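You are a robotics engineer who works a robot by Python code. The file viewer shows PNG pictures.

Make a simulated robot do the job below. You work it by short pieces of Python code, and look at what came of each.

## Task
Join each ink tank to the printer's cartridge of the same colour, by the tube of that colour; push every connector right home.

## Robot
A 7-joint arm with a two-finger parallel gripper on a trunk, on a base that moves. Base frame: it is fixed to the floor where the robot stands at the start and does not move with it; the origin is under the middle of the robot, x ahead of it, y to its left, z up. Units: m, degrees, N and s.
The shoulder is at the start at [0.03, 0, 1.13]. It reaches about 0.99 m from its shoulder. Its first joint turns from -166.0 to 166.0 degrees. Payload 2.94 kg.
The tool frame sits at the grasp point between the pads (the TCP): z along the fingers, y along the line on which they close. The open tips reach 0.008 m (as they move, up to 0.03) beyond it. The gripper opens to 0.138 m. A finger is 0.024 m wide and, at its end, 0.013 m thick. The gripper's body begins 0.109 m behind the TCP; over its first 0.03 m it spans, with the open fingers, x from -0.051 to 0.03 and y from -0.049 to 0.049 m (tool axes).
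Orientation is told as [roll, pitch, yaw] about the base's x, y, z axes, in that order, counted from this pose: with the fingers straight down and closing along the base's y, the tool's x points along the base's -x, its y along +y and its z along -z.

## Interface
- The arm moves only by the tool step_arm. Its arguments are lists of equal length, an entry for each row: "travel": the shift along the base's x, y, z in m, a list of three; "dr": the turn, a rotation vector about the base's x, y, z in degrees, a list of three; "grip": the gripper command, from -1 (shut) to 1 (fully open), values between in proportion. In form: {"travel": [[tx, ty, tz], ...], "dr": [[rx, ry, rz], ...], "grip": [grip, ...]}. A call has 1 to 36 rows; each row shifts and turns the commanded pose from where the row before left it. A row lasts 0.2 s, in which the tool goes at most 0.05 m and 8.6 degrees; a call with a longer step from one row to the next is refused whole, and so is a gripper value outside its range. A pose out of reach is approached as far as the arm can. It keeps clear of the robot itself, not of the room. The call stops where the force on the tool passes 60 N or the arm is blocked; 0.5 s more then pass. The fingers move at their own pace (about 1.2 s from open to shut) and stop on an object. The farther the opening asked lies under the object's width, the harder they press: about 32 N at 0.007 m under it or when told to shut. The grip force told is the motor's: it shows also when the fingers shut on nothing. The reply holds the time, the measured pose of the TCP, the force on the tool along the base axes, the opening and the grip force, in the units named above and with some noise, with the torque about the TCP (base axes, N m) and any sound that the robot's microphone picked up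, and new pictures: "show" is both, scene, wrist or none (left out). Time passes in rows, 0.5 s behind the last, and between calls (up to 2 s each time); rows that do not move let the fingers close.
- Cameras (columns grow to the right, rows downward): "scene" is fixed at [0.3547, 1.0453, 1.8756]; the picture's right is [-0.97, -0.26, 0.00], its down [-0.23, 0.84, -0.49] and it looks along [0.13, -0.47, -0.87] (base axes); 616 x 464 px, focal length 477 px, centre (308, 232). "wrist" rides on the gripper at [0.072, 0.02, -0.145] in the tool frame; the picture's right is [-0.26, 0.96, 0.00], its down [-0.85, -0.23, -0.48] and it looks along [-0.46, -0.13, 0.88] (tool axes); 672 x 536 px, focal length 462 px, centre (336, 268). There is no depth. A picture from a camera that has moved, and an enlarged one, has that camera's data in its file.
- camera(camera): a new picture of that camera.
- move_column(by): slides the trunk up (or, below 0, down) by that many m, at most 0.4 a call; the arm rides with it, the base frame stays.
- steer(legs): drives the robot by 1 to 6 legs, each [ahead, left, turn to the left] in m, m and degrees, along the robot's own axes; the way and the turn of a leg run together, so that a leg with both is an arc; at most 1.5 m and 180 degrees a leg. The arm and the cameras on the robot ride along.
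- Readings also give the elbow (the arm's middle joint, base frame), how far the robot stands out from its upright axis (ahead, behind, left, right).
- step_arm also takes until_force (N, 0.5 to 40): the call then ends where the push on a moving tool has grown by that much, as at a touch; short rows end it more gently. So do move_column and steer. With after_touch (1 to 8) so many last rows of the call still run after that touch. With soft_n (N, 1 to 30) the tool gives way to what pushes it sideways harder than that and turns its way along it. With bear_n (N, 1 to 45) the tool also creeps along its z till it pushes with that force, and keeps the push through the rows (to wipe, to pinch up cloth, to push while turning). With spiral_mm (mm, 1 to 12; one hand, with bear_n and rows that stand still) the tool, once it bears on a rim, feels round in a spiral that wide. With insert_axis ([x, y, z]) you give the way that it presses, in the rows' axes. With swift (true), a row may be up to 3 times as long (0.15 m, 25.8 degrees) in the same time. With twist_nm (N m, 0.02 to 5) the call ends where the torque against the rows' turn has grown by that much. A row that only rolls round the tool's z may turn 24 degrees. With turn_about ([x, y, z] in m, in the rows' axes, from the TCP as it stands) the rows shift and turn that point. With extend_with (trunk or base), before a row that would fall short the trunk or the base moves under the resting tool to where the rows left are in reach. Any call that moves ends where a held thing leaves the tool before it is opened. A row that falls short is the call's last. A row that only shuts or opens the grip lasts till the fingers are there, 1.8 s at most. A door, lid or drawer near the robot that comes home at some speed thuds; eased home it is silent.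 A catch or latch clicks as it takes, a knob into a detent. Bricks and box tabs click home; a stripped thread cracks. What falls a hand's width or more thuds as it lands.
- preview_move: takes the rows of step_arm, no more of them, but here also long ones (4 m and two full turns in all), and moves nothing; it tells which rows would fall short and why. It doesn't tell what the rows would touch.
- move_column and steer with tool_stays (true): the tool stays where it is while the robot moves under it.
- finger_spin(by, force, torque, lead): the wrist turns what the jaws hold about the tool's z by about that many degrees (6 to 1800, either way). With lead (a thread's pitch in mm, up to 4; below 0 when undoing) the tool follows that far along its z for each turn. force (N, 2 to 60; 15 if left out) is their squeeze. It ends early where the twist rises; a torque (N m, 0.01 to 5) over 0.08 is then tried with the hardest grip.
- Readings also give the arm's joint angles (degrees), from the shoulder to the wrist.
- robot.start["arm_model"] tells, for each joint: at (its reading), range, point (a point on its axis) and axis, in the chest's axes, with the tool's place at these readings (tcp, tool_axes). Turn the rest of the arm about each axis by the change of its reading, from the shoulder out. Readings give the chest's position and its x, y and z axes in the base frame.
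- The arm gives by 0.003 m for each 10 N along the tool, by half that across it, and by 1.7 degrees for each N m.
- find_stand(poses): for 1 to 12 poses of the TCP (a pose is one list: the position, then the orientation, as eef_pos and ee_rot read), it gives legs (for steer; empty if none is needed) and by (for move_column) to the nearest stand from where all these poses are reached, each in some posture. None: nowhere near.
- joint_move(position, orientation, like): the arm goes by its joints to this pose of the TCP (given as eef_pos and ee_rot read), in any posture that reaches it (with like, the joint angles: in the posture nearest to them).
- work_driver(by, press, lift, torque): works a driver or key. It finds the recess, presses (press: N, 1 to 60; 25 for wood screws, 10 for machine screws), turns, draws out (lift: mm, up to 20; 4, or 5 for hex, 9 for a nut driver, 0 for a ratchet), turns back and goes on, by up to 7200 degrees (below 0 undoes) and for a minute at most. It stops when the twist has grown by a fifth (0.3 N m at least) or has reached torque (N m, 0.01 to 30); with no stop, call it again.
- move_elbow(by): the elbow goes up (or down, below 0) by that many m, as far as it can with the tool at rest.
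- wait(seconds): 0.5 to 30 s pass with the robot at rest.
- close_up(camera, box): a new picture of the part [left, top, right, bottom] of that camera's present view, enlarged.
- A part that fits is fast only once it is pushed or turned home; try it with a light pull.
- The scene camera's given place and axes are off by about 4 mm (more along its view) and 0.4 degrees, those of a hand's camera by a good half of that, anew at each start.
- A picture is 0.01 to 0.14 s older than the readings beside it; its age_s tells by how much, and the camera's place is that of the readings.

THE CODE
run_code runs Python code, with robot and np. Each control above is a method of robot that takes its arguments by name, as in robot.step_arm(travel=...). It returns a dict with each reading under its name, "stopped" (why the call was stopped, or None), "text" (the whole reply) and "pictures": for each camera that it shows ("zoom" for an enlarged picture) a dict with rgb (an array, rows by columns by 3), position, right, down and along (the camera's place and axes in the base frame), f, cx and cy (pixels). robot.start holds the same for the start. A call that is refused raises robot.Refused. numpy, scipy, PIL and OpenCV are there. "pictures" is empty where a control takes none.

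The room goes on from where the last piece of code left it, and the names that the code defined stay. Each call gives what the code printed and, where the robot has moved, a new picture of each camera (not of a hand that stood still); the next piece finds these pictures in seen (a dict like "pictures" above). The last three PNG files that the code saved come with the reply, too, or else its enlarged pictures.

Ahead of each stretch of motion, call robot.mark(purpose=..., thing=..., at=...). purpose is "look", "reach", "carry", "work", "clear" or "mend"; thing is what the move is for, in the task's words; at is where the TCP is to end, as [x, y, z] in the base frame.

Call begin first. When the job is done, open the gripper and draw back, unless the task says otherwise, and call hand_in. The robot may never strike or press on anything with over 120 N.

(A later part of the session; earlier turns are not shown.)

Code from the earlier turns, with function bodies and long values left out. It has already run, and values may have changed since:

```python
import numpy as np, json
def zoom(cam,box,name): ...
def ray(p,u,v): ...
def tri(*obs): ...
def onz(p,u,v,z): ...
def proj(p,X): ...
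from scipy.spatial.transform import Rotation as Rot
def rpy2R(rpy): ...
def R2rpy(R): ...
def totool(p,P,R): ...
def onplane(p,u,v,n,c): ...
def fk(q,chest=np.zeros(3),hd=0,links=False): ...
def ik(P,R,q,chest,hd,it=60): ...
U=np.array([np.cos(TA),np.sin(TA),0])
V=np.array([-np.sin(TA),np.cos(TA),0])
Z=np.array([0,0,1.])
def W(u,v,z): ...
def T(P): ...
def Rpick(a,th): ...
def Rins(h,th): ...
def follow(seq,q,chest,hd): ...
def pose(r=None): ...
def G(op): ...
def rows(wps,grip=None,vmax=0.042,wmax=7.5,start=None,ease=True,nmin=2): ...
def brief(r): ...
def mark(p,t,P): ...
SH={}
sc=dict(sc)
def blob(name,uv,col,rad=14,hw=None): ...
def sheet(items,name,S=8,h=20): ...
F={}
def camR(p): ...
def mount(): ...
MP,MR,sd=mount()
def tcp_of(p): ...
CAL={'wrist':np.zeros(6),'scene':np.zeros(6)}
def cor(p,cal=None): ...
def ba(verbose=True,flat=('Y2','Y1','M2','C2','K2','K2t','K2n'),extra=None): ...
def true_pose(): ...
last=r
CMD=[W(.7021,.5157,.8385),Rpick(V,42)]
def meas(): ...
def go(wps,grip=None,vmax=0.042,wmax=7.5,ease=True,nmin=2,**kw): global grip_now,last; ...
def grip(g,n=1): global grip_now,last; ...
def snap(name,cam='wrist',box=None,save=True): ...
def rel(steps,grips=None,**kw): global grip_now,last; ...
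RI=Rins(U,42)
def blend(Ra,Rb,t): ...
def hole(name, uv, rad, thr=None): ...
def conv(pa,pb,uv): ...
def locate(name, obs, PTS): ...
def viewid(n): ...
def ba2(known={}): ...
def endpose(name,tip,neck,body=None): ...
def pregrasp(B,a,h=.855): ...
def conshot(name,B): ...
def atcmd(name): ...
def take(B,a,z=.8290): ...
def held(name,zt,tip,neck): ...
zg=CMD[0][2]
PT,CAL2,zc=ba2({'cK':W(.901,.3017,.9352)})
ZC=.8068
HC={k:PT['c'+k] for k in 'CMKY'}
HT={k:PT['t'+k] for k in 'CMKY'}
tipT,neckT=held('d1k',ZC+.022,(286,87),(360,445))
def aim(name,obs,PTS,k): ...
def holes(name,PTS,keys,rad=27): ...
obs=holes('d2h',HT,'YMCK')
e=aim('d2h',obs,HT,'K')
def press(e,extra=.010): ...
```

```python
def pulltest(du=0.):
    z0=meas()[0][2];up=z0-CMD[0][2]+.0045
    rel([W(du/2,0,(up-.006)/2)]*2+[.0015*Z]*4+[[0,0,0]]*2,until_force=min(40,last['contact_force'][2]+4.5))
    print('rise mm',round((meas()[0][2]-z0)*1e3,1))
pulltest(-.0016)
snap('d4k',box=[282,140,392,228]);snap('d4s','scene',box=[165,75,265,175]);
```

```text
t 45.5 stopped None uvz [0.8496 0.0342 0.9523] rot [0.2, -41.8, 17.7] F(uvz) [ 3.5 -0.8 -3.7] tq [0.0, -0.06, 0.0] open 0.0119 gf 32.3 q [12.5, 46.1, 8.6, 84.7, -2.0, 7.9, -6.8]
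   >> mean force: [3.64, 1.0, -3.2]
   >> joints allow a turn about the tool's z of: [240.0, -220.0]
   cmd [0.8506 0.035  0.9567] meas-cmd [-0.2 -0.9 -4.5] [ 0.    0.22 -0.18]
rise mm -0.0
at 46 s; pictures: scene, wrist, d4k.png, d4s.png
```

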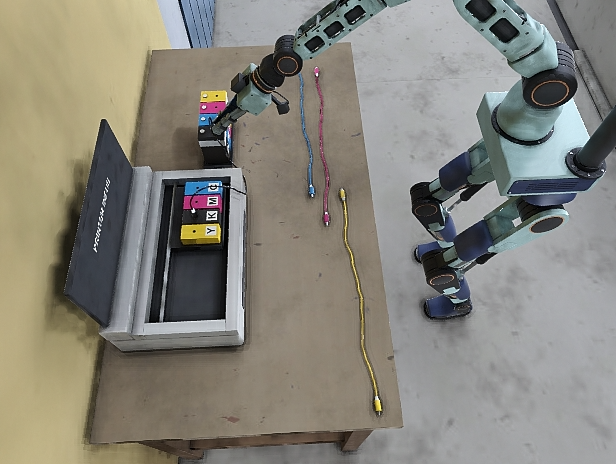

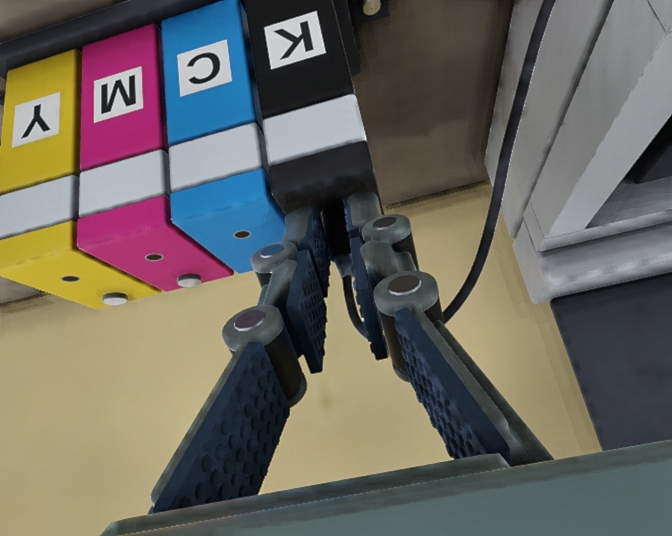

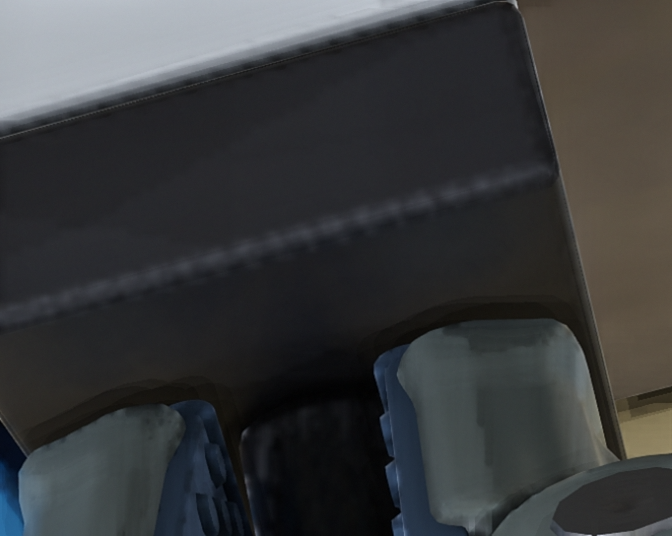

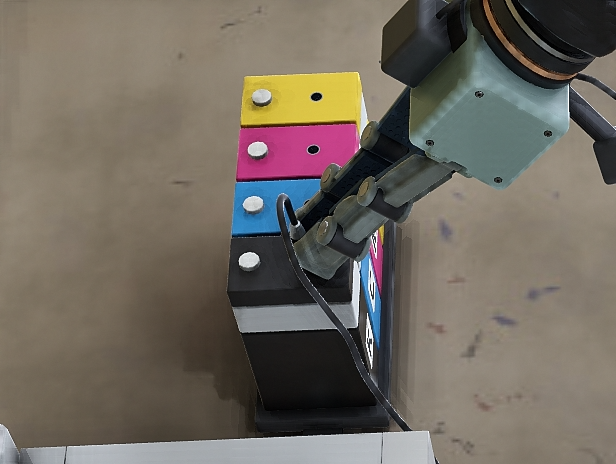

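```python
B,a=endpose('z4',(207,94),(212,148),(210,117))
Pp,Rp=pregrasp(B,a,.85)
P=CMD[0].copy();zt=RI[:,2]
wps=[(P-.055*zt+.003*Z,RI),(W(.71,-.14,1.0),blend(RI,Rp,.55)),(Pp-.015*a+.05*Z,Rp),(Pp,Rp)]
print(robot.preview_move(**rows(wps,start=tuple(CMD)))['text'])
mark('clear','black tube',P-.055*zt)
grip(G(.0235))
mark('reach','cyan tube',np.r_[Pp[:2],.829])
go(wps)
conshot('e1',B)
```

```text
tip [ 0.6501 -0.4071  0.8068] neck [ 0.6489 -0.3682  0.8068] body [ 0.6491 -0.3904  0.8068] len 0.0388 dir from u -88.3
every row is in reach
t 47.0 stopped None uvz [0.8492 0.0342 0.9521] rot [0.2, -42.1, 17.6] F(uvz) [-1.  -0.4 -0.1] tq [0.02, 0.0, -0.01] open 0.0236 gf 0.1 q [12.5, 46.2, 8.6, 84.8, -2.0, 7.6, -6.8]
   >> mean force: [0.12, 0.2, -0.07]
   >> joints allow a turn about the tool's z of: [240.0, -220.0]
t 51.4 stopped None uvz [ 0.6475 -0.3705  0.8478] rot [-0.5, 47.7, 109.5] F(uvz) [-0.5  0.8  0.4] tq [0.0, -0.02, 0.0] open 0.0236 gf 0.1 q [20.0, 64.1, -11.0, 73.0, -61.8, 37.5, -65.5]
   >> joints allow a turn about the tool's z of: [310.0, -110.0]
   cmd [ 0.6485 -0.3692  0.85  ] meas-cmd [ 0.3 -0.8 -2.1] [ 0.3  -0.19  0.13]
at 51 s; pictures: scene, wrist, e1k.png
```

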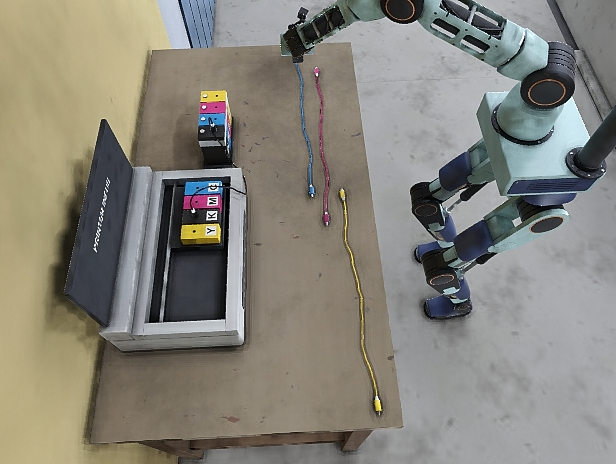

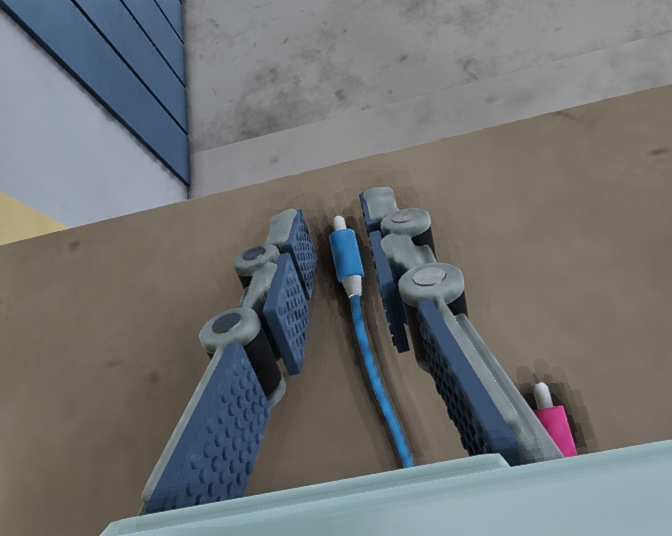

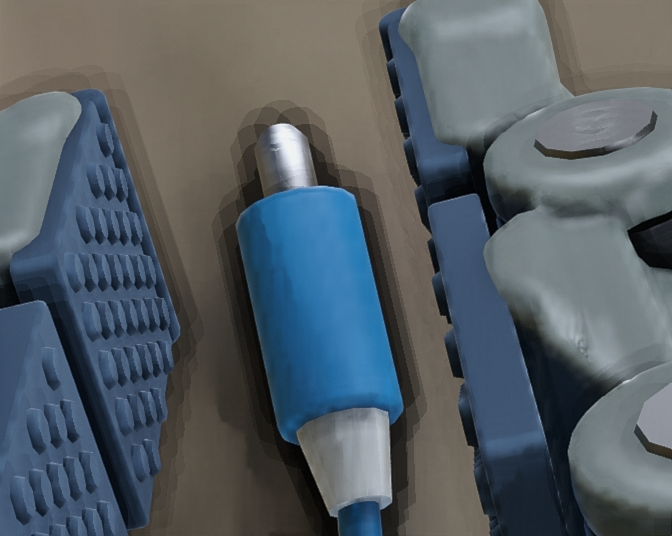

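```python
def sync(g=.7):
    CMD[0]=CMD[0]+g*(meas()[0]-CMD[0])
def atcmd(name):
    p=dict(SH[name]);R=tcp_of(p)[1];p['position']=CMD[0]+R@MP;SH[name+'@']=p;return name+'@'
OFF=.0218
def take(B,a,z=.8290):
    P,R=pregrasp(B,a,z+.004);print('shift',T(P-CMD[0])*1e3)
    go([(P,R)],G(.0205),vmax=.012)
    rel([-.0015*Z]*6,until_force=2.5)
    CMD[0]=np.r_[P[:2],CMD[0][2]];CMD[1]=R
def shut(name):
    grip(-1);snap(name,box=[262,170,422,298])
sync()
B,a=endpose(atcmd('e1k'),(280,127),(360,506))
take(B,a);shut('e2k')
```

```text
tip [ 0.6509 -0.4067  0.8068] neck [ 0.6493 -0.3671  0.8068] body [ 0.6501 -0.3869  0.8068] len 0.0397 dir from u -87.7
shift [  0.4955   4.6394 -15.5577]
t 52.4 stopped None uvz [ 0.6478 -0.365   0.8319] rot [-0.3, 47.9, 110.1] F(uvz) [ 0.5 -0.4  0. ] tq [0.0, -0.01, 0.01] open 0.0208 gf 0.1 q [19.3, 65.6, -11.8, 73.2, -62.6, 36.4, -63.6]
   >> joints allow a turn about the tool's z of: [310.0, -110.0]
   cmd [ 0.6492 -0.3651  0.833 ] meas-cmd [-0.1 -0.  -0.2] [ 0.21 -0.18 -0.05]
t 53.8 stopped stopped in row 5: the force on the tool changed by as much as was asked; the commanded pose now lies on the row's line, as far along as the tool got uvz [ 0.6467 -0.3647  0.8287] rot [-0.3, 47.9, 110.1] F(uvz) [ 0.4 -0.1  0. ] tq [0.0, 0.0, 0.02] open 0.0208 gf 0.1 q [19.7, 65.9, -10.9, 73.1, -63.7, 36.7, -62.9]
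   >> joints allow a turn about the tool's z of: [310.0, -110.0]
   >> stopped in row 5: the force on the tool changed by as much as was asked; the commanded pose now lies on the row's line, as far along as the tool got
   cmd [ 0.6485 -0.3645  0.829 ] meas-cmd [0. 0. 0.] [0. 0. 0.]
t 54.6 stopped None uvz [ 0.6466 -0.3648  0.8286] rot [-0.3, 47.9, 110.1] F(uvz) [ 0.  -0.6 -1. ] tq [0.0, -0.02, -0.01] open 0.0119 gf 31.8 q [19.7, 65.9, -10.9, 73.1, -63.7, 36.7, -62.9]
   >> mean force: [0.03, -0.04, -0.1]
   >> joints allow a turn about the tool's z of: [310.0, -110.0]
at 55 s; pictures: scene, wrist, e2k.png
```

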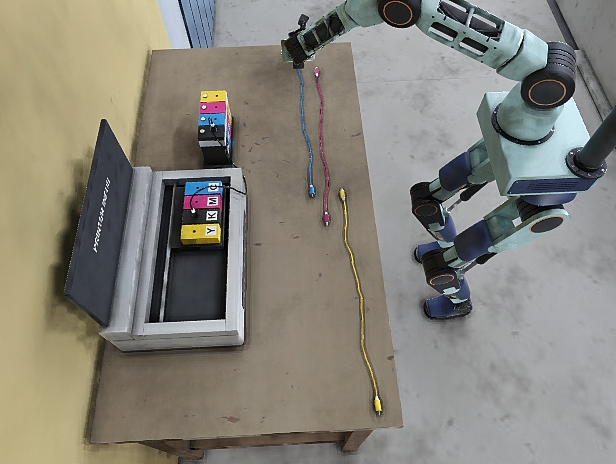

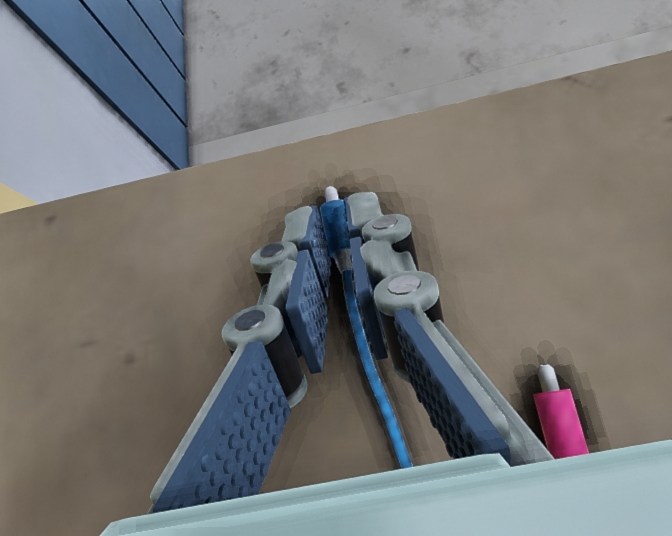

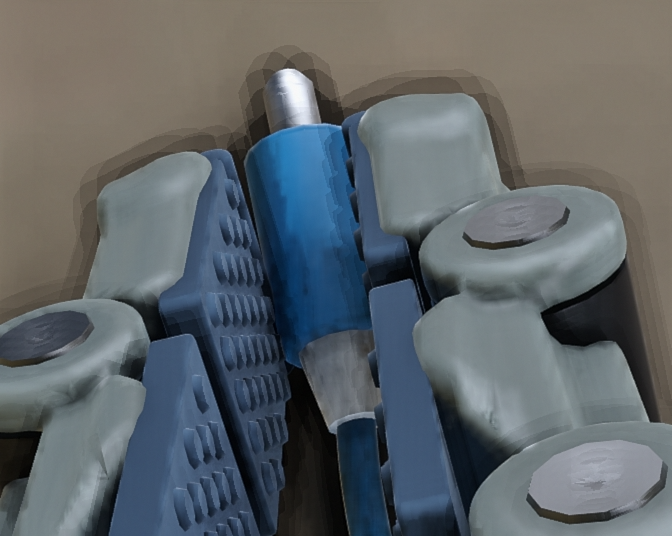

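```python
tipT,neckT=held('e2k',ZC+.022,(286,72),(356,420))
P0,Ra=CMD[0].copy(),CMD[1].copy()
goal=HT['C']+.011*Z-RI@tipT
wps=[(P0+.07*Z+.005*U-.015*a,blend(Ra,RI,.08)),(W(.73,-.15,.985),blend(Ra,RI,.6)),(goal-.04*U-.008*V+.025*Z,RI),(goal,RI)]
print(robot.preview_move(**rows(wps,start=tuple(CMD)))['text'])
mark('carry','cyan tube',HT['C']-.009*Z-RI@tipT)
go(wps)
def portshot(n):
    snap(n,save=False);snap(n+'k',box=[262,150,422,278]);snap(n+'s','scene',box=[150,60,350,260])
portshot('f1')
```

```text
tipT [0.0117 0.0001 0.0459] neckT [-0.0145  0.0002  0.0168] 0.039209729063953036
every row is in reach
t 58.9 stopped None uvz [ 0.8479 -0.0068  0.9767] rot [0.0, -41.9, 18.0] F(uvz) [-0.   0.2 -0.9] tq [0.02, 0.0, -0.02] open 0.0119 gf 32.0 q [18.8, 44.9, 12.1, 83.2, 1.5, 11.4, -14.7]
   >> joints allow a turn about the tool's z of: [240.0, -210.0]
   cmd [ 0.8492 -0.0076  0.9763] meas-cmd [-1.3  0.5  0.6] [-0.04  0.1  -0.03]
at 59 s; pictures: scene, wrist, f1k.png, f1s.png
```

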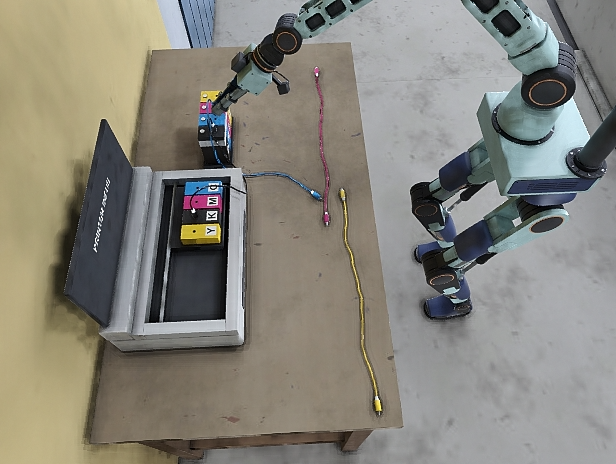

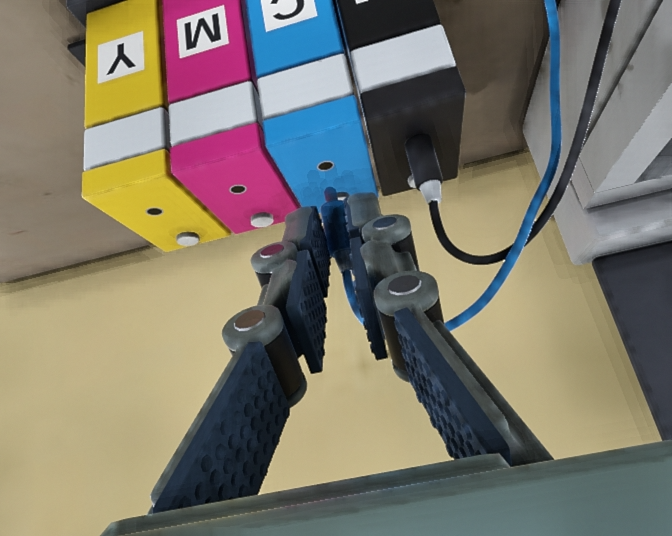

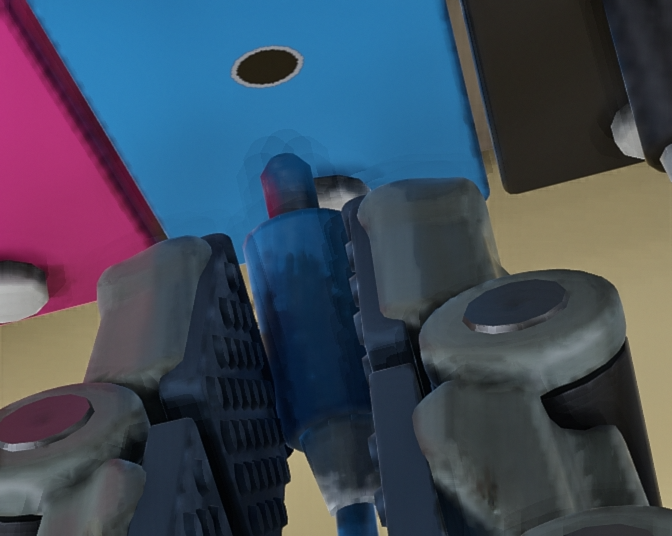

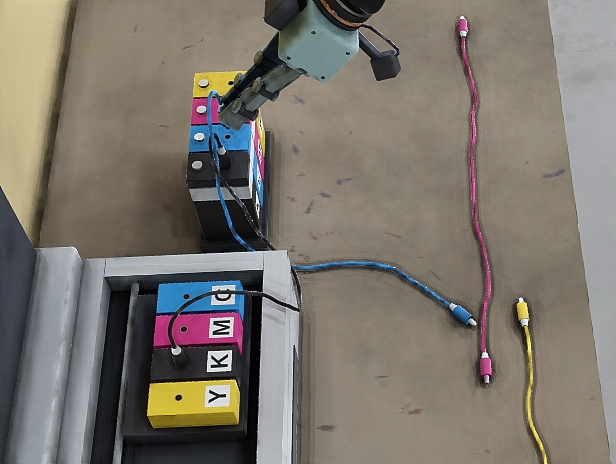

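```python
tipT,neckT=held('f1k',ZC+.022,(284,156),(356,504))
snap('f1h',box=[130,120,360,250],save=False)
obs=holes('f1h',HT,'YMC',rad=34);e=aim('f1h',obs,HT,'C')
def press(e,extra=.009):
    lat=np.r_[e[:2],0];d=-e[2]+.009;first=min(.005,-e[2]-.004)
    n=int(np.ceil((d-first)/.002));st=[lat-first*Z]+[-(d-first)/n*Z]*n+[-extra/5*Z]*5
    return rel(st,until_force=20)
assert np.linalg.norm(e[:2])<.003
mark('work','cyan tube',HT['C']-.009*Z-RI@tipT)
press(e)
snap('f2k',box=[282,140,392,228]);
```

```text
tipT [ 0.0118 -0.0001  0.0459] neckT [-0.0145  0.0002  0.0168] 0.0392662045308138
Y [ 69.5 347.9] [ 71.8 345.8] [22.2 47.3]
M [314.6 282.2] [315.5 280.7] [24.2 46.4]
C [572.1 213.2] [571.4 212.4] [25.7 46.5]
shift [-1.0628  0.1987  0.9126] res [ 0.2  0.6 -0.1  0.1 -0.  -0.6]
hole-tip mm [  2.3684  -0.188  -12.5545] tcp [ 0.8469 -0.0072  0.9779] cmd [ 0.8492 -0.0076  0.9763] axis [-0.0021 -0.0092 -1.    ]
t 62.3 stopped None uvz [ 0.8485 -0.0078  0.9537] rot [-0.1, -42.8, 18.1] F(uvz) [-2.9  0.4 11.9] tq [0.12, -0.17, 0.01] open 0.0119 gf 31.8 q [19.1, 47.4, 12.6, 83.6, 1.3, 7.8, -15.3]
   >> joints allow a turn about the tool's z of: [240.0, -210.0]
   >> heard: snap
   cmd [ 0.8516 -0.0078  0.9457] meas-cmd [-3.   0.1  8.1] [ 0.17 -0.77  0.01]
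at 62 s; pictures: scene, wrist, f2k.png
```

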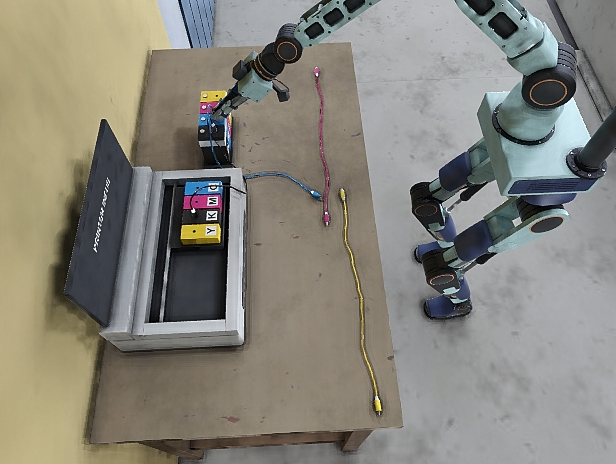

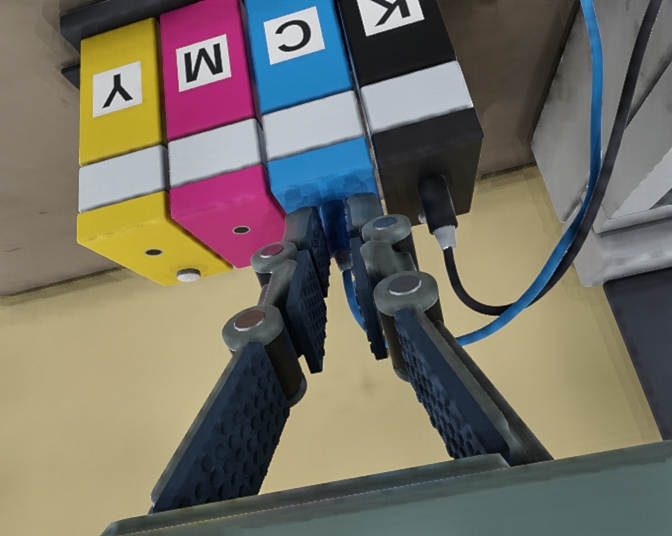

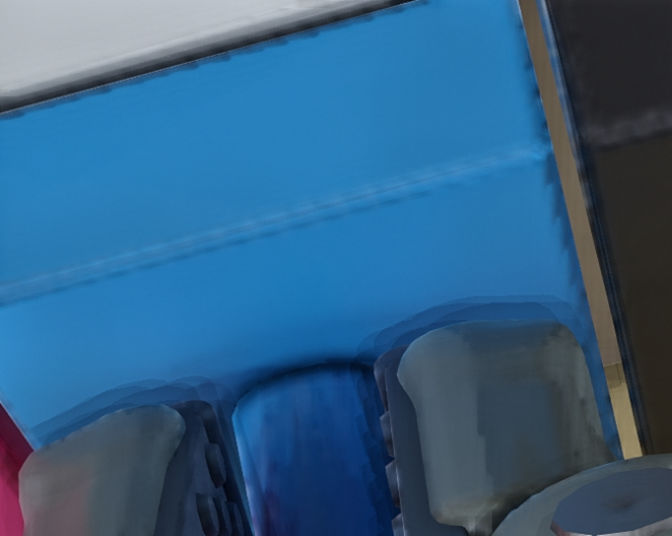

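```python
pulltest(-.001)
snap('g0k','scene',box=[290,170,350,230]);snap('g0t','scene',box=[180,110,300,230]);
```

```text
t 64.1 stopped None uvz [ 0.849  -0.008   0.9542] rot [0.1, -41.6, 18.0] F(uvz) [ 0.1  1.3 -5.7] tq [0.01, 0.09, 0.05] open 0.0119 gf 32.0 q [19.0, 47.2, 12.4, 82.8, 1.3, 9.9, -15.1]
   >> mean force: [0.14, 1.18, -4.74]
   >> joints allow a turn about the tool's z of: [240.0, -210.0]
   cmd [ 0.8506 -0.0078  0.9583] meas-cmd [-0.6  0.2 -3.9] [-0.06  0.4   0.07]
rise mm 0.6
at 64 s; pictures: scene, wrist, g0k.png, g0t.png
```

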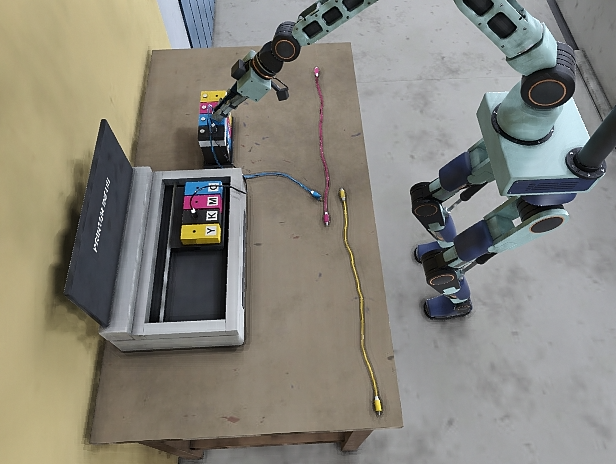

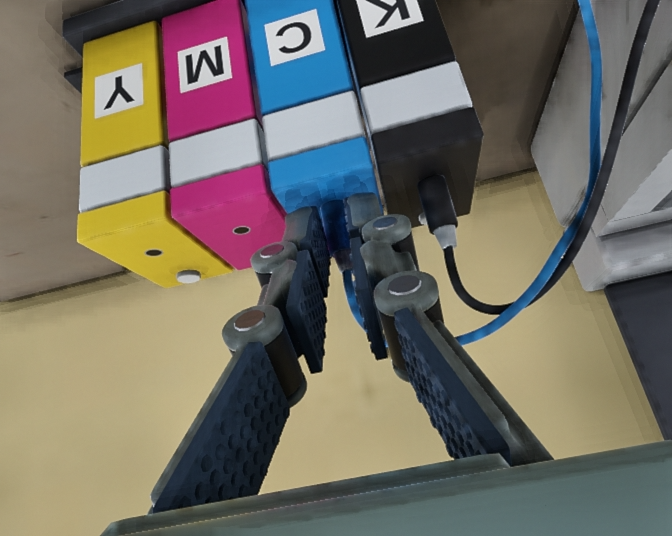

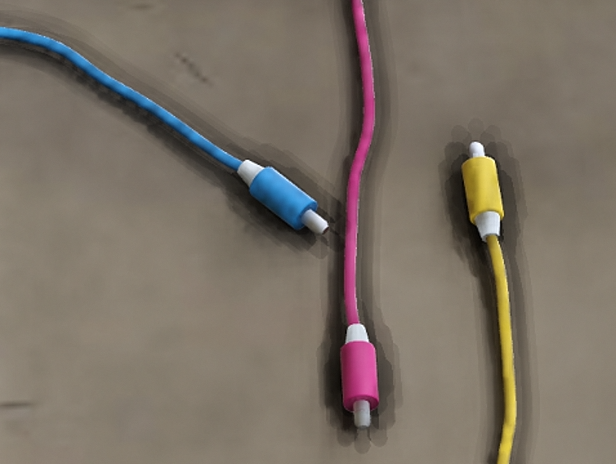

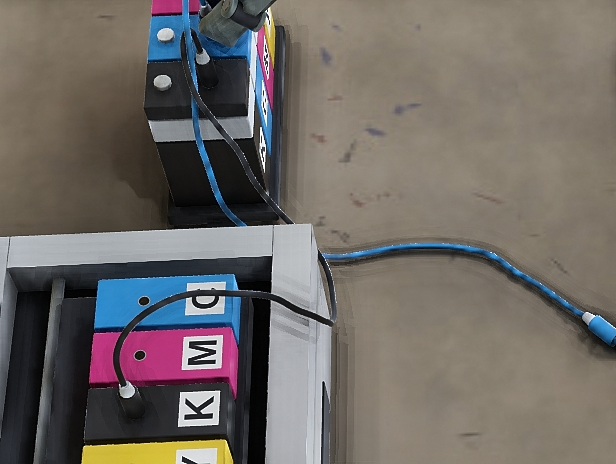

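```python
B,a=endpose('g0k',(325,228),(243,168))
Pp,Rp=pregrasp(B,a,.85)
P=CMD[0].copy();zt=RI[:,2]
wps=[(P-.055*zt+.003*Z,RI),(W(.70,.08,.99),blend(RI,Rp,.5)),(Pp+.05*Z,Rp),(Pp,Rp)]
print(robot.preview_move(**rows(wps+[(Pp-.022*Z,Rp)],start=tuple(CMD)))['text'])
def trace(wps,every=2):
    rw=rows(wps,start=tuple(CMD));q=np.array(last['joint angles']);P,R=CMD[0].copy(),CMD[1].copy();ch=np.array(last['chest position'])
    for i,(t,d) in enumerate(zip(rw['travel'],rw['dr'])):
        P=P+t;R=Rot.from_rotvec(d,degrees=True).as_matrix()@R;q,e,ea=ik(P,R,q,ch,18,8)
        if i%every==0 or i==len(rw['dr'])-1:
            print(i,'tcp',T(P).round(3),'wrist',T(P-.272*R[:,2]).round(3),'back',T(P+R@[-.075,0,-.2]).round(3),'cam',T(P+R@[.085,.02,-.15]).round(3),q.round(0),round(e,3))
trace(wps)
p=cor(SH['g0t'])
for z in(.89,.90,.91,.92):print(z,T(onz(p,312,224,z)),T(onz(cor(sc),243,329,z)))
print(T(onz(cor(sc),244,345,.8)))
```

```text
tip [0.5965 0.1863 0.8068] neck [0.6237 0.1597 0.8068] body [0.6101 0.173  0.8068] len 0.038 dir from u 135.7
every row is in reach
0 tcp [ 0.835 -0.009  0.981] wrist [ 0.653 -0.009  1.183] back [ 0.757 -0.009  1.18 ] cam [0.672 0.011 1.036] [ 20.  43.  13.  87.   2.  10. -15.] 0.0
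2 tcp [0.79  0.003 1.002] wrist [0.635 0.    1.225] back [ 0.738 -0.004  1.209] cam [0.636 0.028 1.078] [ 18.  36.  10.  90.   4.  20. -10.] 0.0
4 tcp [0.753 0.029 0.999] wrist [0.651 0.017 1.251] back [0.746 0.005 1.211] cam [0.622 0.058 1.11 ] [12. 36.  5. 86.  5. 37. -1.] 0.0
6 tcp [0.722 0.059 0.995] wrist [0.675 0.03  1.261] back [0.758 0.015 1.2  ] cam [0.621 0.088 1.133] [10. 38.  4. 79.  6. 54.  7.] 0.0
8 tcp [0.694 0.086 0.988] wrist [0.703 0.034 1.255] back [0.769 0.019 1.176] cam [0.629 0.108 1.148] [ 9. 43.  4. 71.  9. 69. 14.] 0.0
10 tcp [0.664 0.116 0.972] wrist [0.725 0.037 1.226] back [0.771 0.025 1.133] cam [0.638 0.127 1.144] [ 9. 49.  5. 66. 12. 80. 21.] 0.0
12 tcp [0.638 0.144 0.945] wrist [0.745 0.036 1.17 ] back [0.768 0.029 1.069] cam [0.651 0.14  1.118] [ 9. 57.  7. 61. 16. 89. 28.] 0.0
14 tcp [0.626 0.158 0.905] wrist [0.767 0.02  1.092] back [0.767 0.021 0.988] cam [0.675 0.136 1.07 ] [11. 69.  9. 51. 19. 98. 35.] 0.0
16 tcp [0.626 0.158 0.85 ] wrist [0.77  0.016 1.032] back [0.768 0.019 0.928] cam [0.679 0.134 1.014] [11. 76. 11. 46. 18. 97. 35.] 0.0
0.89 [0.8045 0.1328 0.89  ] [0.7913 0.5616 0.89  ]
0.9 [0.803  0.1404 0.9   ] [0.7899 0.5649 0.9   ]
0.91 [0.8016 0.148  0.91  ] [0.7886 0.5682 0.91  ]
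0.92 [0.8001 0.1556 0.92  ] [0.7873 0.5715 0.92  ]
[0.8001 0.5701 0.8   ]
at 64 s; pictures: scene, wrist
```

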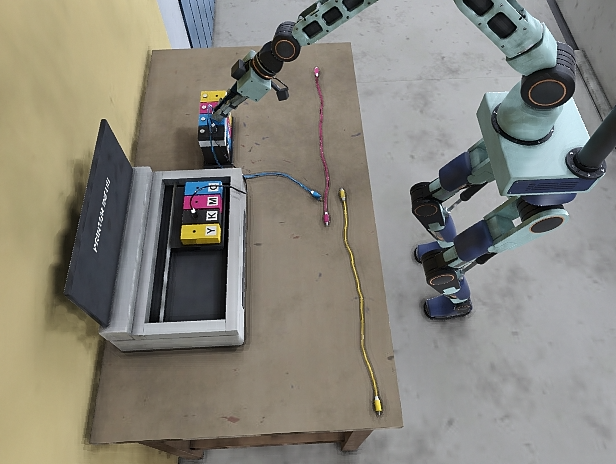

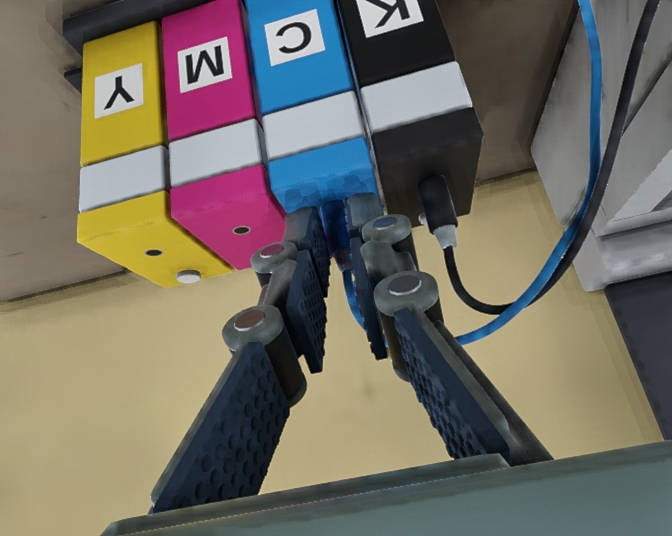

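```python
mark('clear','cyan tube',P-.055*zt)
grip(G(.0235))
mark('reach','cyan tube',np.r_[Pp[:2],.829])
go(wps)
conshot('g1',B)
```

```text
t 65.8 stopped None uvz [ 0.8487 -0.0074  0.9559] rot [0.2, -41.6, 18.0] F(uvz) [-0.2  0.1  0.1] tq [0.01, -0.01, 0.0] open 0.0237 gf 0.0 q [19.0, 47.2, 12.4, 82.7, 1.3, 10.1, -15.1]
   >> mean force: [-0.08, 0.12, -0.58]
   >> joints allow a turn about the tool's z of: [240.0, -210.0]
t 69.7 stopped None uvz [0.6247 0.1586 0.8488] rot [0.2, 48.2, -26.0] F(uvz) [-0.3  0.5  1. ] tq [0.0, 0.01, -0.01] open 0.0237 gf 0.0 q [9.7, 76.4, 6.6, 45.1, 21.5, 98.2, 33.6]
   >> joints allow a turn about the tool's z of: [150.0, -230.0]
   cmd [0.6257 0.1578 0.85  ] meas-cmd [-0.8  1.1 -0.4] [0.21 0.13 0.18]
at 70 s; pictures: scene, wrist, g1k.png
```

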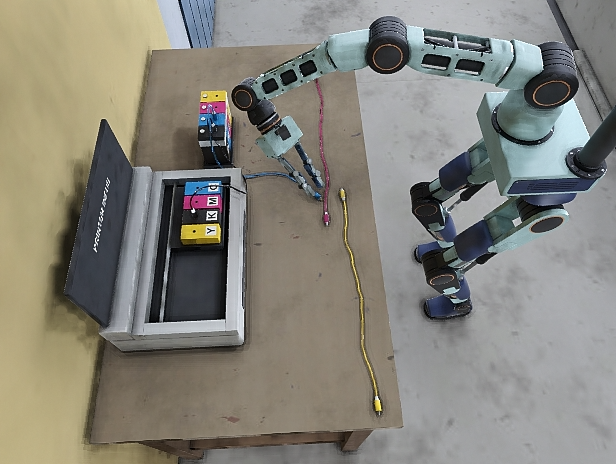

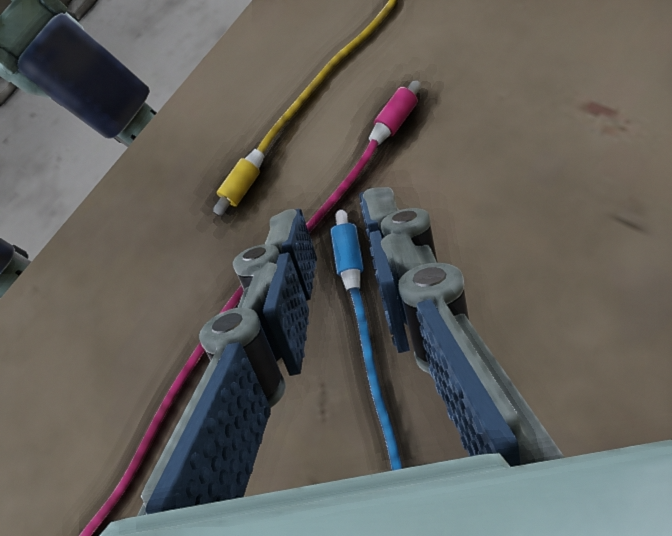

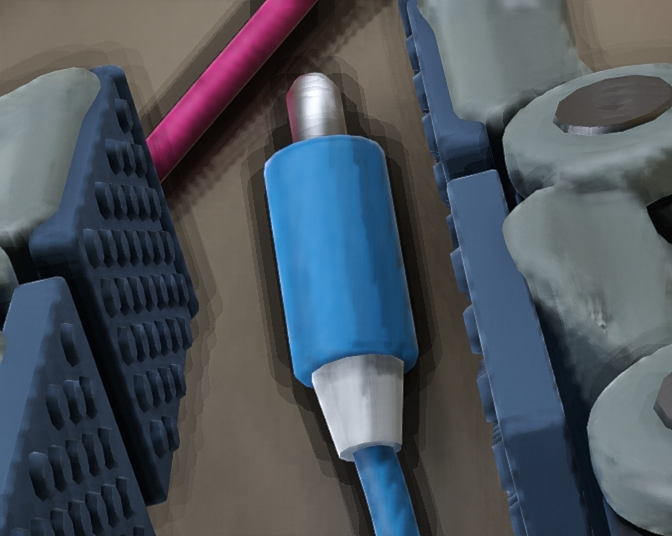

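```python
sync()
B,a=endpose(atcmd('g1k'),(313,75),(371,452))
take(B,a);shut('g2k')
snap('g2s','scene',box=[170,150,270,250]);
```

```text
tip [0.5966 0.1876 0.8068] neck [0.6239 0.1587 0.8068] body [0.6103 0.1731 0.8068] len 0.0397 dir from u 133.4
shift [  0.1489  -1.2546 -16.7292]
t 70.6 stopped None uvz [0.6241 0.1561 0.8323] rot [0.1, 48.3, -28.4] F(uvz) [ 0.7 -0.3 -0.3] tq [0.04, -0.01, 0.0] open 0.0209 gf 0.1 q [10.5, 77.3, 6.5, 46.4, 22.3, 95.8, 33.8]
   >> joints allow a turn about the tool's z of: [150.0, -230.0]
   cmd [0.6253 0.1573 0.833 ] meas-cmd [-1.7 -0.9  0.2] [0.22 0.31 0.18]
t 72.2 stopped stopped in row 6: the force on the tool changed by as much as was asked; the commanded pose now lies on the row's line, as far along as the tool got uvz [0.6238 0.1561 0.8276] rot [0.2, 48.2, -28.3] F(uvz) [0.9 0.4 0.6] tq [-0.03, 0.03, 0.0] open 0.0209 gf 0.1 q [10.4, 77.7, 6.5, 46.1, 22.3, 95.6, 33.7]
   >> joints allow a turn about the tool's z of: [150.0, -230.0]
   >> stopped in row 6: the force on the tool changed by as much as was asked; the commanded pose now lies on the row's line, as far along as the tool got
   cmd [0.6237 0.1565 0.8283] meas-cmd [0. 0. 0.] [0. 0. 0.]
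t 73.0 stopped None uvz [0.6238 0.1562 0.8277] rot [0.2, 48.3, -28.3] F(uvz) [-0.4  0.9  0.6] tq [0.03, 0.04, 0.0] open 0.012 gf 32.0 q [10.4, 77.7, 6.5, 46.1, 22.3, 95.6, 33.7]
   >> mean force: [0.19, 0.09, 0.27]
   >> joints allow a turn about the tool's z of: [150.0, -230.0]
at 73 s; pictures: scene, wrist, g2k.png, g2s.png
```

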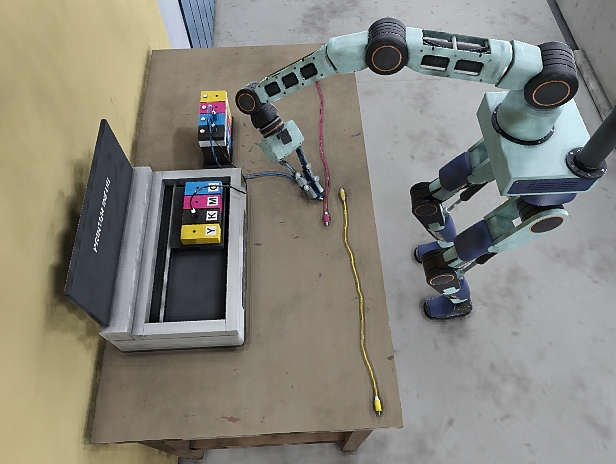

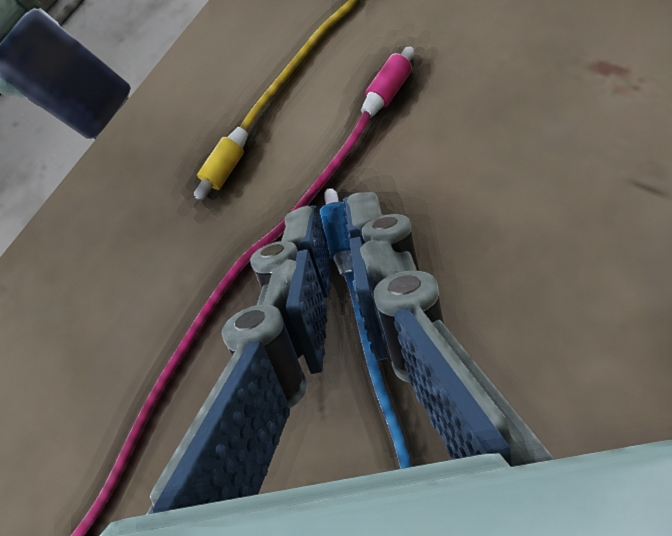

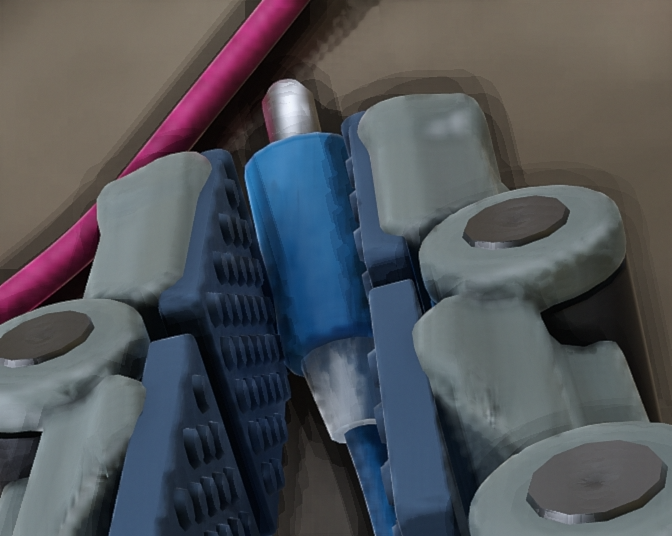

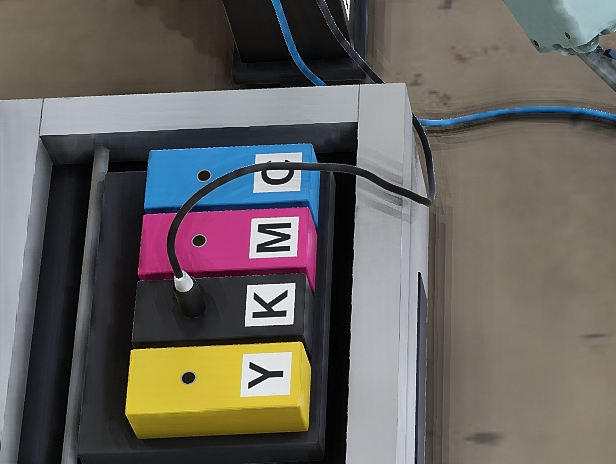

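```python
tipT,neckT=held('g2k',ZC+.022,(285,82),(360,432))
sync(.5);P0,Ra=CMD[0].copy(),CMD[1].copy()
goal=HC['C']+.011*Z-RI@tipT
wps=[(P0+.075*Z+.01*U,blend(Ra,RI,.12)),(W(.74,.195,1.045),blend(Ra,RI,.7)),(goal-.02*U-.003*V+.055*Z,RI),(goal,RI)]
print(robot.preview_move(**rows(wps,start=tuple(CMD)))['text']);trace(wps,3)
mark('carry','cyan tube',HC['C']-.009*Z-RI@tipT)
go(wps)
portshot('h1')
```

```text
tipT [ 0.011  -0.0002  0.0451] neckT [-0.0154  0.0004  0.0158] 0.039391156427047366
every row is in reach
0 tcp [0.627 0.157 0.854] wrist [0.759 0.017 1.046] back [0.762 0.017 0.942] cam [0.671 0.136 1.02 ] [10. 72.  7. 52. 21. 93. 33.] 0.0
3 tcp [0.649 0.16  0.95 ] wrist [0.729 0.065 1.192] back [0.765 0.054 1.095] cam [0.64  0.165 1.123] [ 7. 52.  8. 66. 14. 81. 28.] 0.0
6 tcp [0.688 0.176 1.017] wrist [0.692 0.124 1.284] back [0.759 0.107 1.206] cam [0.621 0.199 1.175] [ 2. 40.  7. 73.  7. 68. 25.] 0.0
9 tcp [0.739 0.195 1.045] wrist [0.661 0.175 1.305] back [0.751 0.161 1.256] cam [0.622 0.225 1.169] [-4. 34.  6. 79. -2. 50. 23.] 0.0
12 tcp [0.833 0.214 1.043] wrist [0.675 0.212 1.265] back [0.778 0.207 1.25 ] cam [0.678 0.239 1.117] [-11.  39.   1.  76. -13.  30.  24.] 0.0
15 tcp [0.879 0.222 0.987] wrist [0.697 0.222 1.189] back [0.801 0.222 1.186] cam [0.716 0.242 1.042] [-14.  49.  -4.  73. -17.  18.  26.] 0.0
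t 76.7 stopped None uvz [0.8789 0.2205 0.9868] rot [0.3, -41.9, 18.0] F(uvz) [ 0.2 -0.1  1. ] tq [-0.03, 0.03, 0.0] open 0.012 gf 31.6 q [-14.5, 48.6, -5.8, 73.3, -12.4, 17.4, 22.7]
   >> joints allow a turn about the tool's z of: [200.0, -230.0]
   cmd [0.8791 0.2215 0.987 ] meas-cmd [ 0.  -1.5 -0.4] [0.13 0.15 0.16]
at 77 s; pictures: scene, wrist, h1k.png, h1s.png
```

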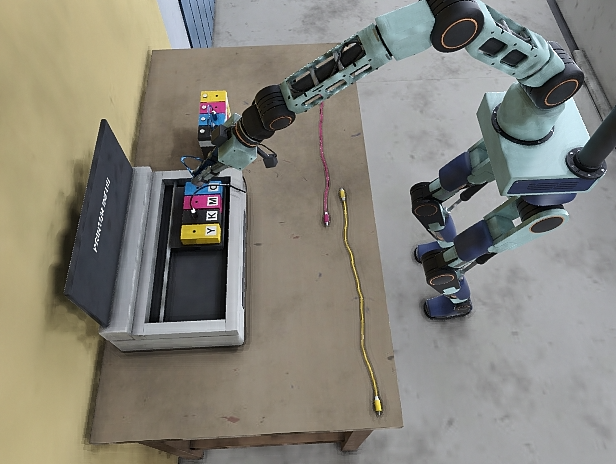

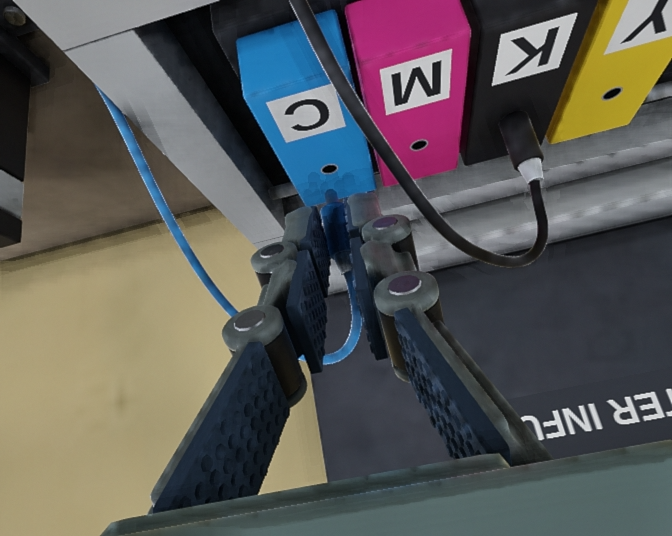

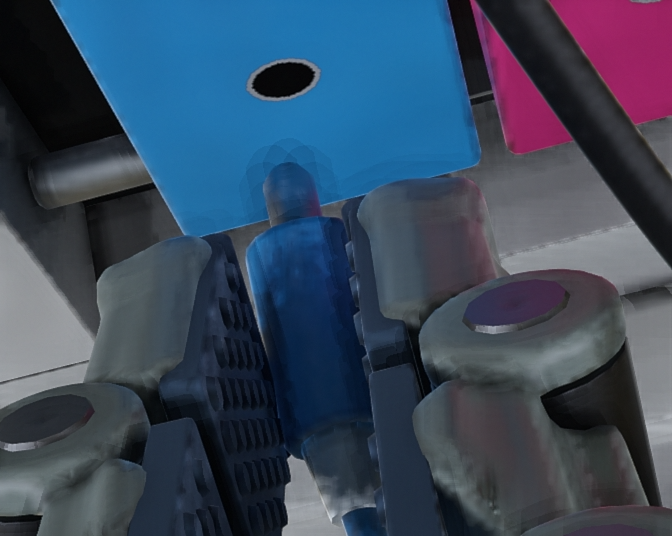

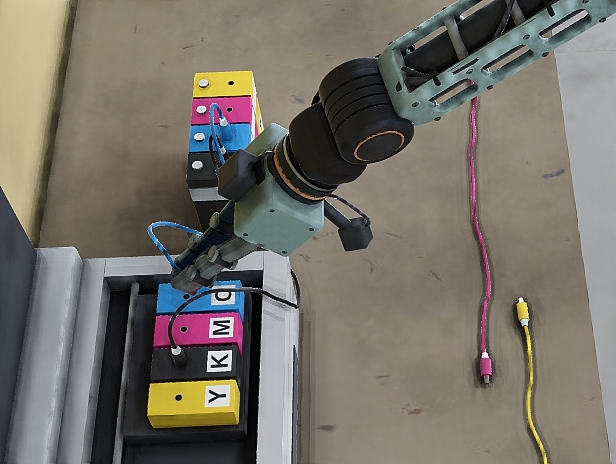

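```python
tipT,neckT=held('h1k',ZC+.022,(287,166),(360,516))
snap('h1h',box=[305,70,640,200],save=False)
obs=holes('h1h',HC,'CMY',rad=25);e=aim('h1h',obs,HC,'C')
assert np.linalg.norm(e[:2])<.003
mark('work','cyan tube',HC['C']-.009*Z-RI@tipT)
press(e)
snap('h2k',box=[282,140,392,228]);
```

```text
tipT [ 0.0109 -0.      0.045 ] neckT [-0.0154  0.0004  0.0158] 0.03932496129275276
C [ 49.8 334.1] [ 49.  336.4] [18.1 32.6]
M [229.5 286.1] [228.9 288.3] [18.4 34.6]
Y [616.4 183.1] [616.1 185.1] [17.7 43. ]
shift [ 0.0349  0.2544 -0.5029] res [ 0.1 -0.5 -0.3 -0.   0.2  0.5]
hole-tip mm [ -0.2768   1.4446 -10.0058] tcp [0.8794 0.2197 0.986 ] cmd [0.8791 0.2215 0.987 ] axis [-0.0018 -0.0082 -1.    ]
t 79.7 stopped None uvz [0.8777 0.2218 0.9665] rot [0.4, -42.7, 17.7] F(uvz) [-3.4 -1.5 11. ] tq [0.02, -0.22, -0.06] open 0.012 gf 32.1 q [-15.8, 50.5, -7.4, 74.2, -12.4, 14.2, 24.2]
   >> joints allow a turn about the tool's z of: [200.0, -230.0]
   >> heard: snap
   cmd [0.8788 0.2229 0.959 ] meas-cmd [-0.7 -1.1  7.3] [ 0.45 -0.52  0.04]
at 80 s; pictures: scene, wrist, h2k.png
```

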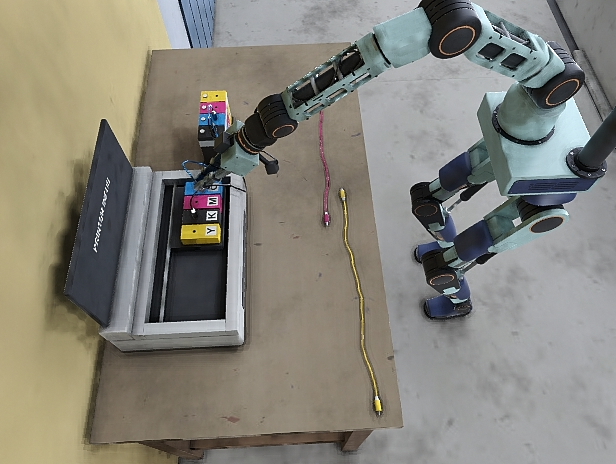

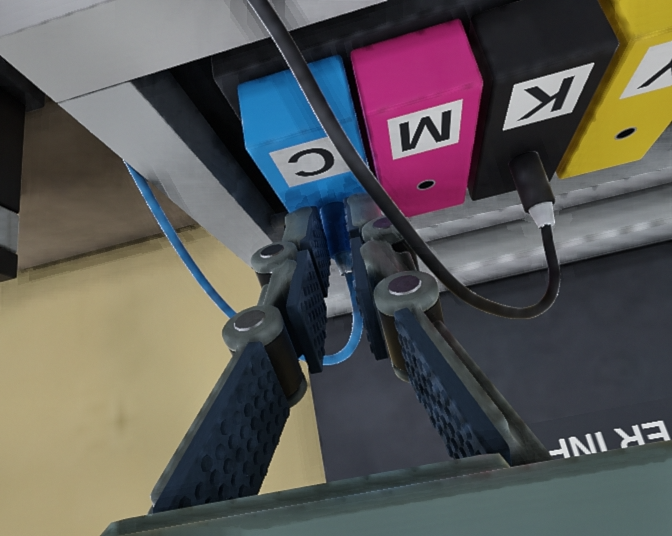

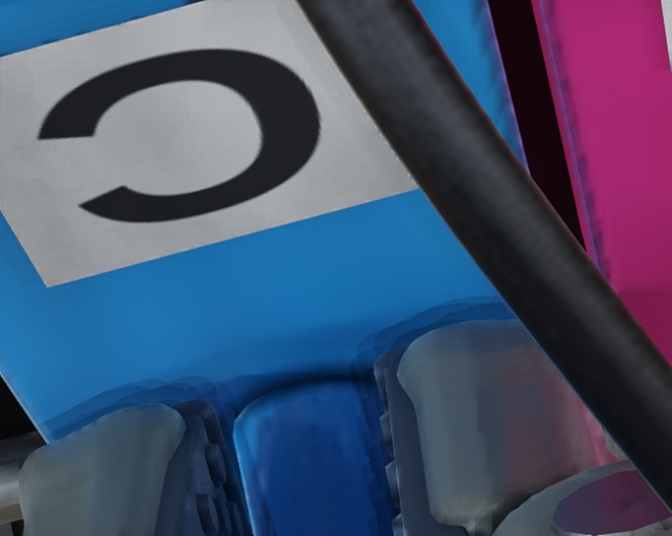

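```python
pulltest(-.0008)
B,a=endpose('z4',(350,213),(354,271))
Pp,Rp=pregrasp(B,a,.85)
P=CMD[0].copy();zt=RI[:,2]
wps=[(P-.07*zt+.008*Z,RI),(W(.72,.13,1.07),blend(RI,Rp,.3)),(W(.62,-.12,1.0),blend(RI,Rp,.8)),(Pp-.015*a+.05*Z,Rp),(Pp,Rp)]
print(robot.preview_move(**rows(wps,start=tuple(CMD)))['text']);trace(wps,3)
```

```text
t 81.5 stopped None uvz [0.8778 0.2219 0.9668] rot [0.2, -42.0, 17.8] F(uvz) [ 2.8  0.8 -3.4] tq [0.0, -0.04, 0.01] open 0.012 gf 31.7 q [-15.5, 50.1, -7.0, 74.1, -12.3, 15.2, 23.8]
   >> mean force: [3.19, 1.71, -2.81]
   >> joints allow a turn about the tool's z of: [200.0, -230.0]
   cmd [0.878  0.2229 0.9708] meas-cmd [ 0.8 -1.2 -4. ] [ 0.13  0.12 -0.05]
rise mm 0.5
tip [ 0.5839 -0.3192  0.8068] neck [ 0.5842 -0.2798  0.8068] body [ 0.584  -0.2995  0.8068] len 0.0394 dir from u -90.4
every row is in reach
0 tcp [0.864 0.225 0.992] wrist [0.682 0.225 1.194] back [0.786 0.225 1.191] cam [0.7   0.245 1.047] [-17.  46.  -8.  77. -12.  16.  24.] 0.0
3 tcp [0.791 0.205 1.051] wrist [0.635 0.21  1.273] back [0.737 0.221 1.257] cam [0.634 0.214 1.123] [-13.  33.  -2.  87. -15.  27.  13.] 0.0
6 tcp [0.725 0.139 1.07 ] wrist [0.616 0.167 1.318] back [0.708 0.192 1.276] cam [0.586 0.134 1.174] [ -4.  26.   4.  90. -16.  42.  -8.] 0.0
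9 tcp [0.687 0.058 1.061] wrist [0.624 0.122 1.318] back [0.697 0.154 1.251] cam [0.576 0.052 1.194] [  1.  27.   4.  89. -20.  53. -27.] 0.0
12 tcp [ 0.65  -0.034  1.033] wrist [0.624 0.075 1.281] back [0.674 0.104 1.194] cam [ 0.571 -0.03   1.188] [  4.  29.   1.  92. -29.  56. -43.] 0.0
15 tcp [ 0.617 -0.129  0.996] wrist [0.613 0.027 1.219] back [0.638 0.044 1.119] cam [ 0.569 -0.104  1.161] [  5.  33.  -4.  96. -42.  52. -53.] 0.0
18 tcp [ 0.589 -0.236  0.933] wrist [ 0.591 -0.046  1.127] back [ 0.598 -0.043  1.023] cam [ 0.562 -0.19   1.098] [  7.  42. -13.  99. -57.  42. -55.] 0.0
21 tcp [ 0.584 -0.278  0.85 ] wrist [ 0.586 -0.076  1.032] back [ 0.586 -0.079  0.928] cam [ 0.565 -0.223  1.014] [  6.  56. -19.  96. -66.  34. -47.] 0.0
at 82 s; pictures: scene, wrist
```

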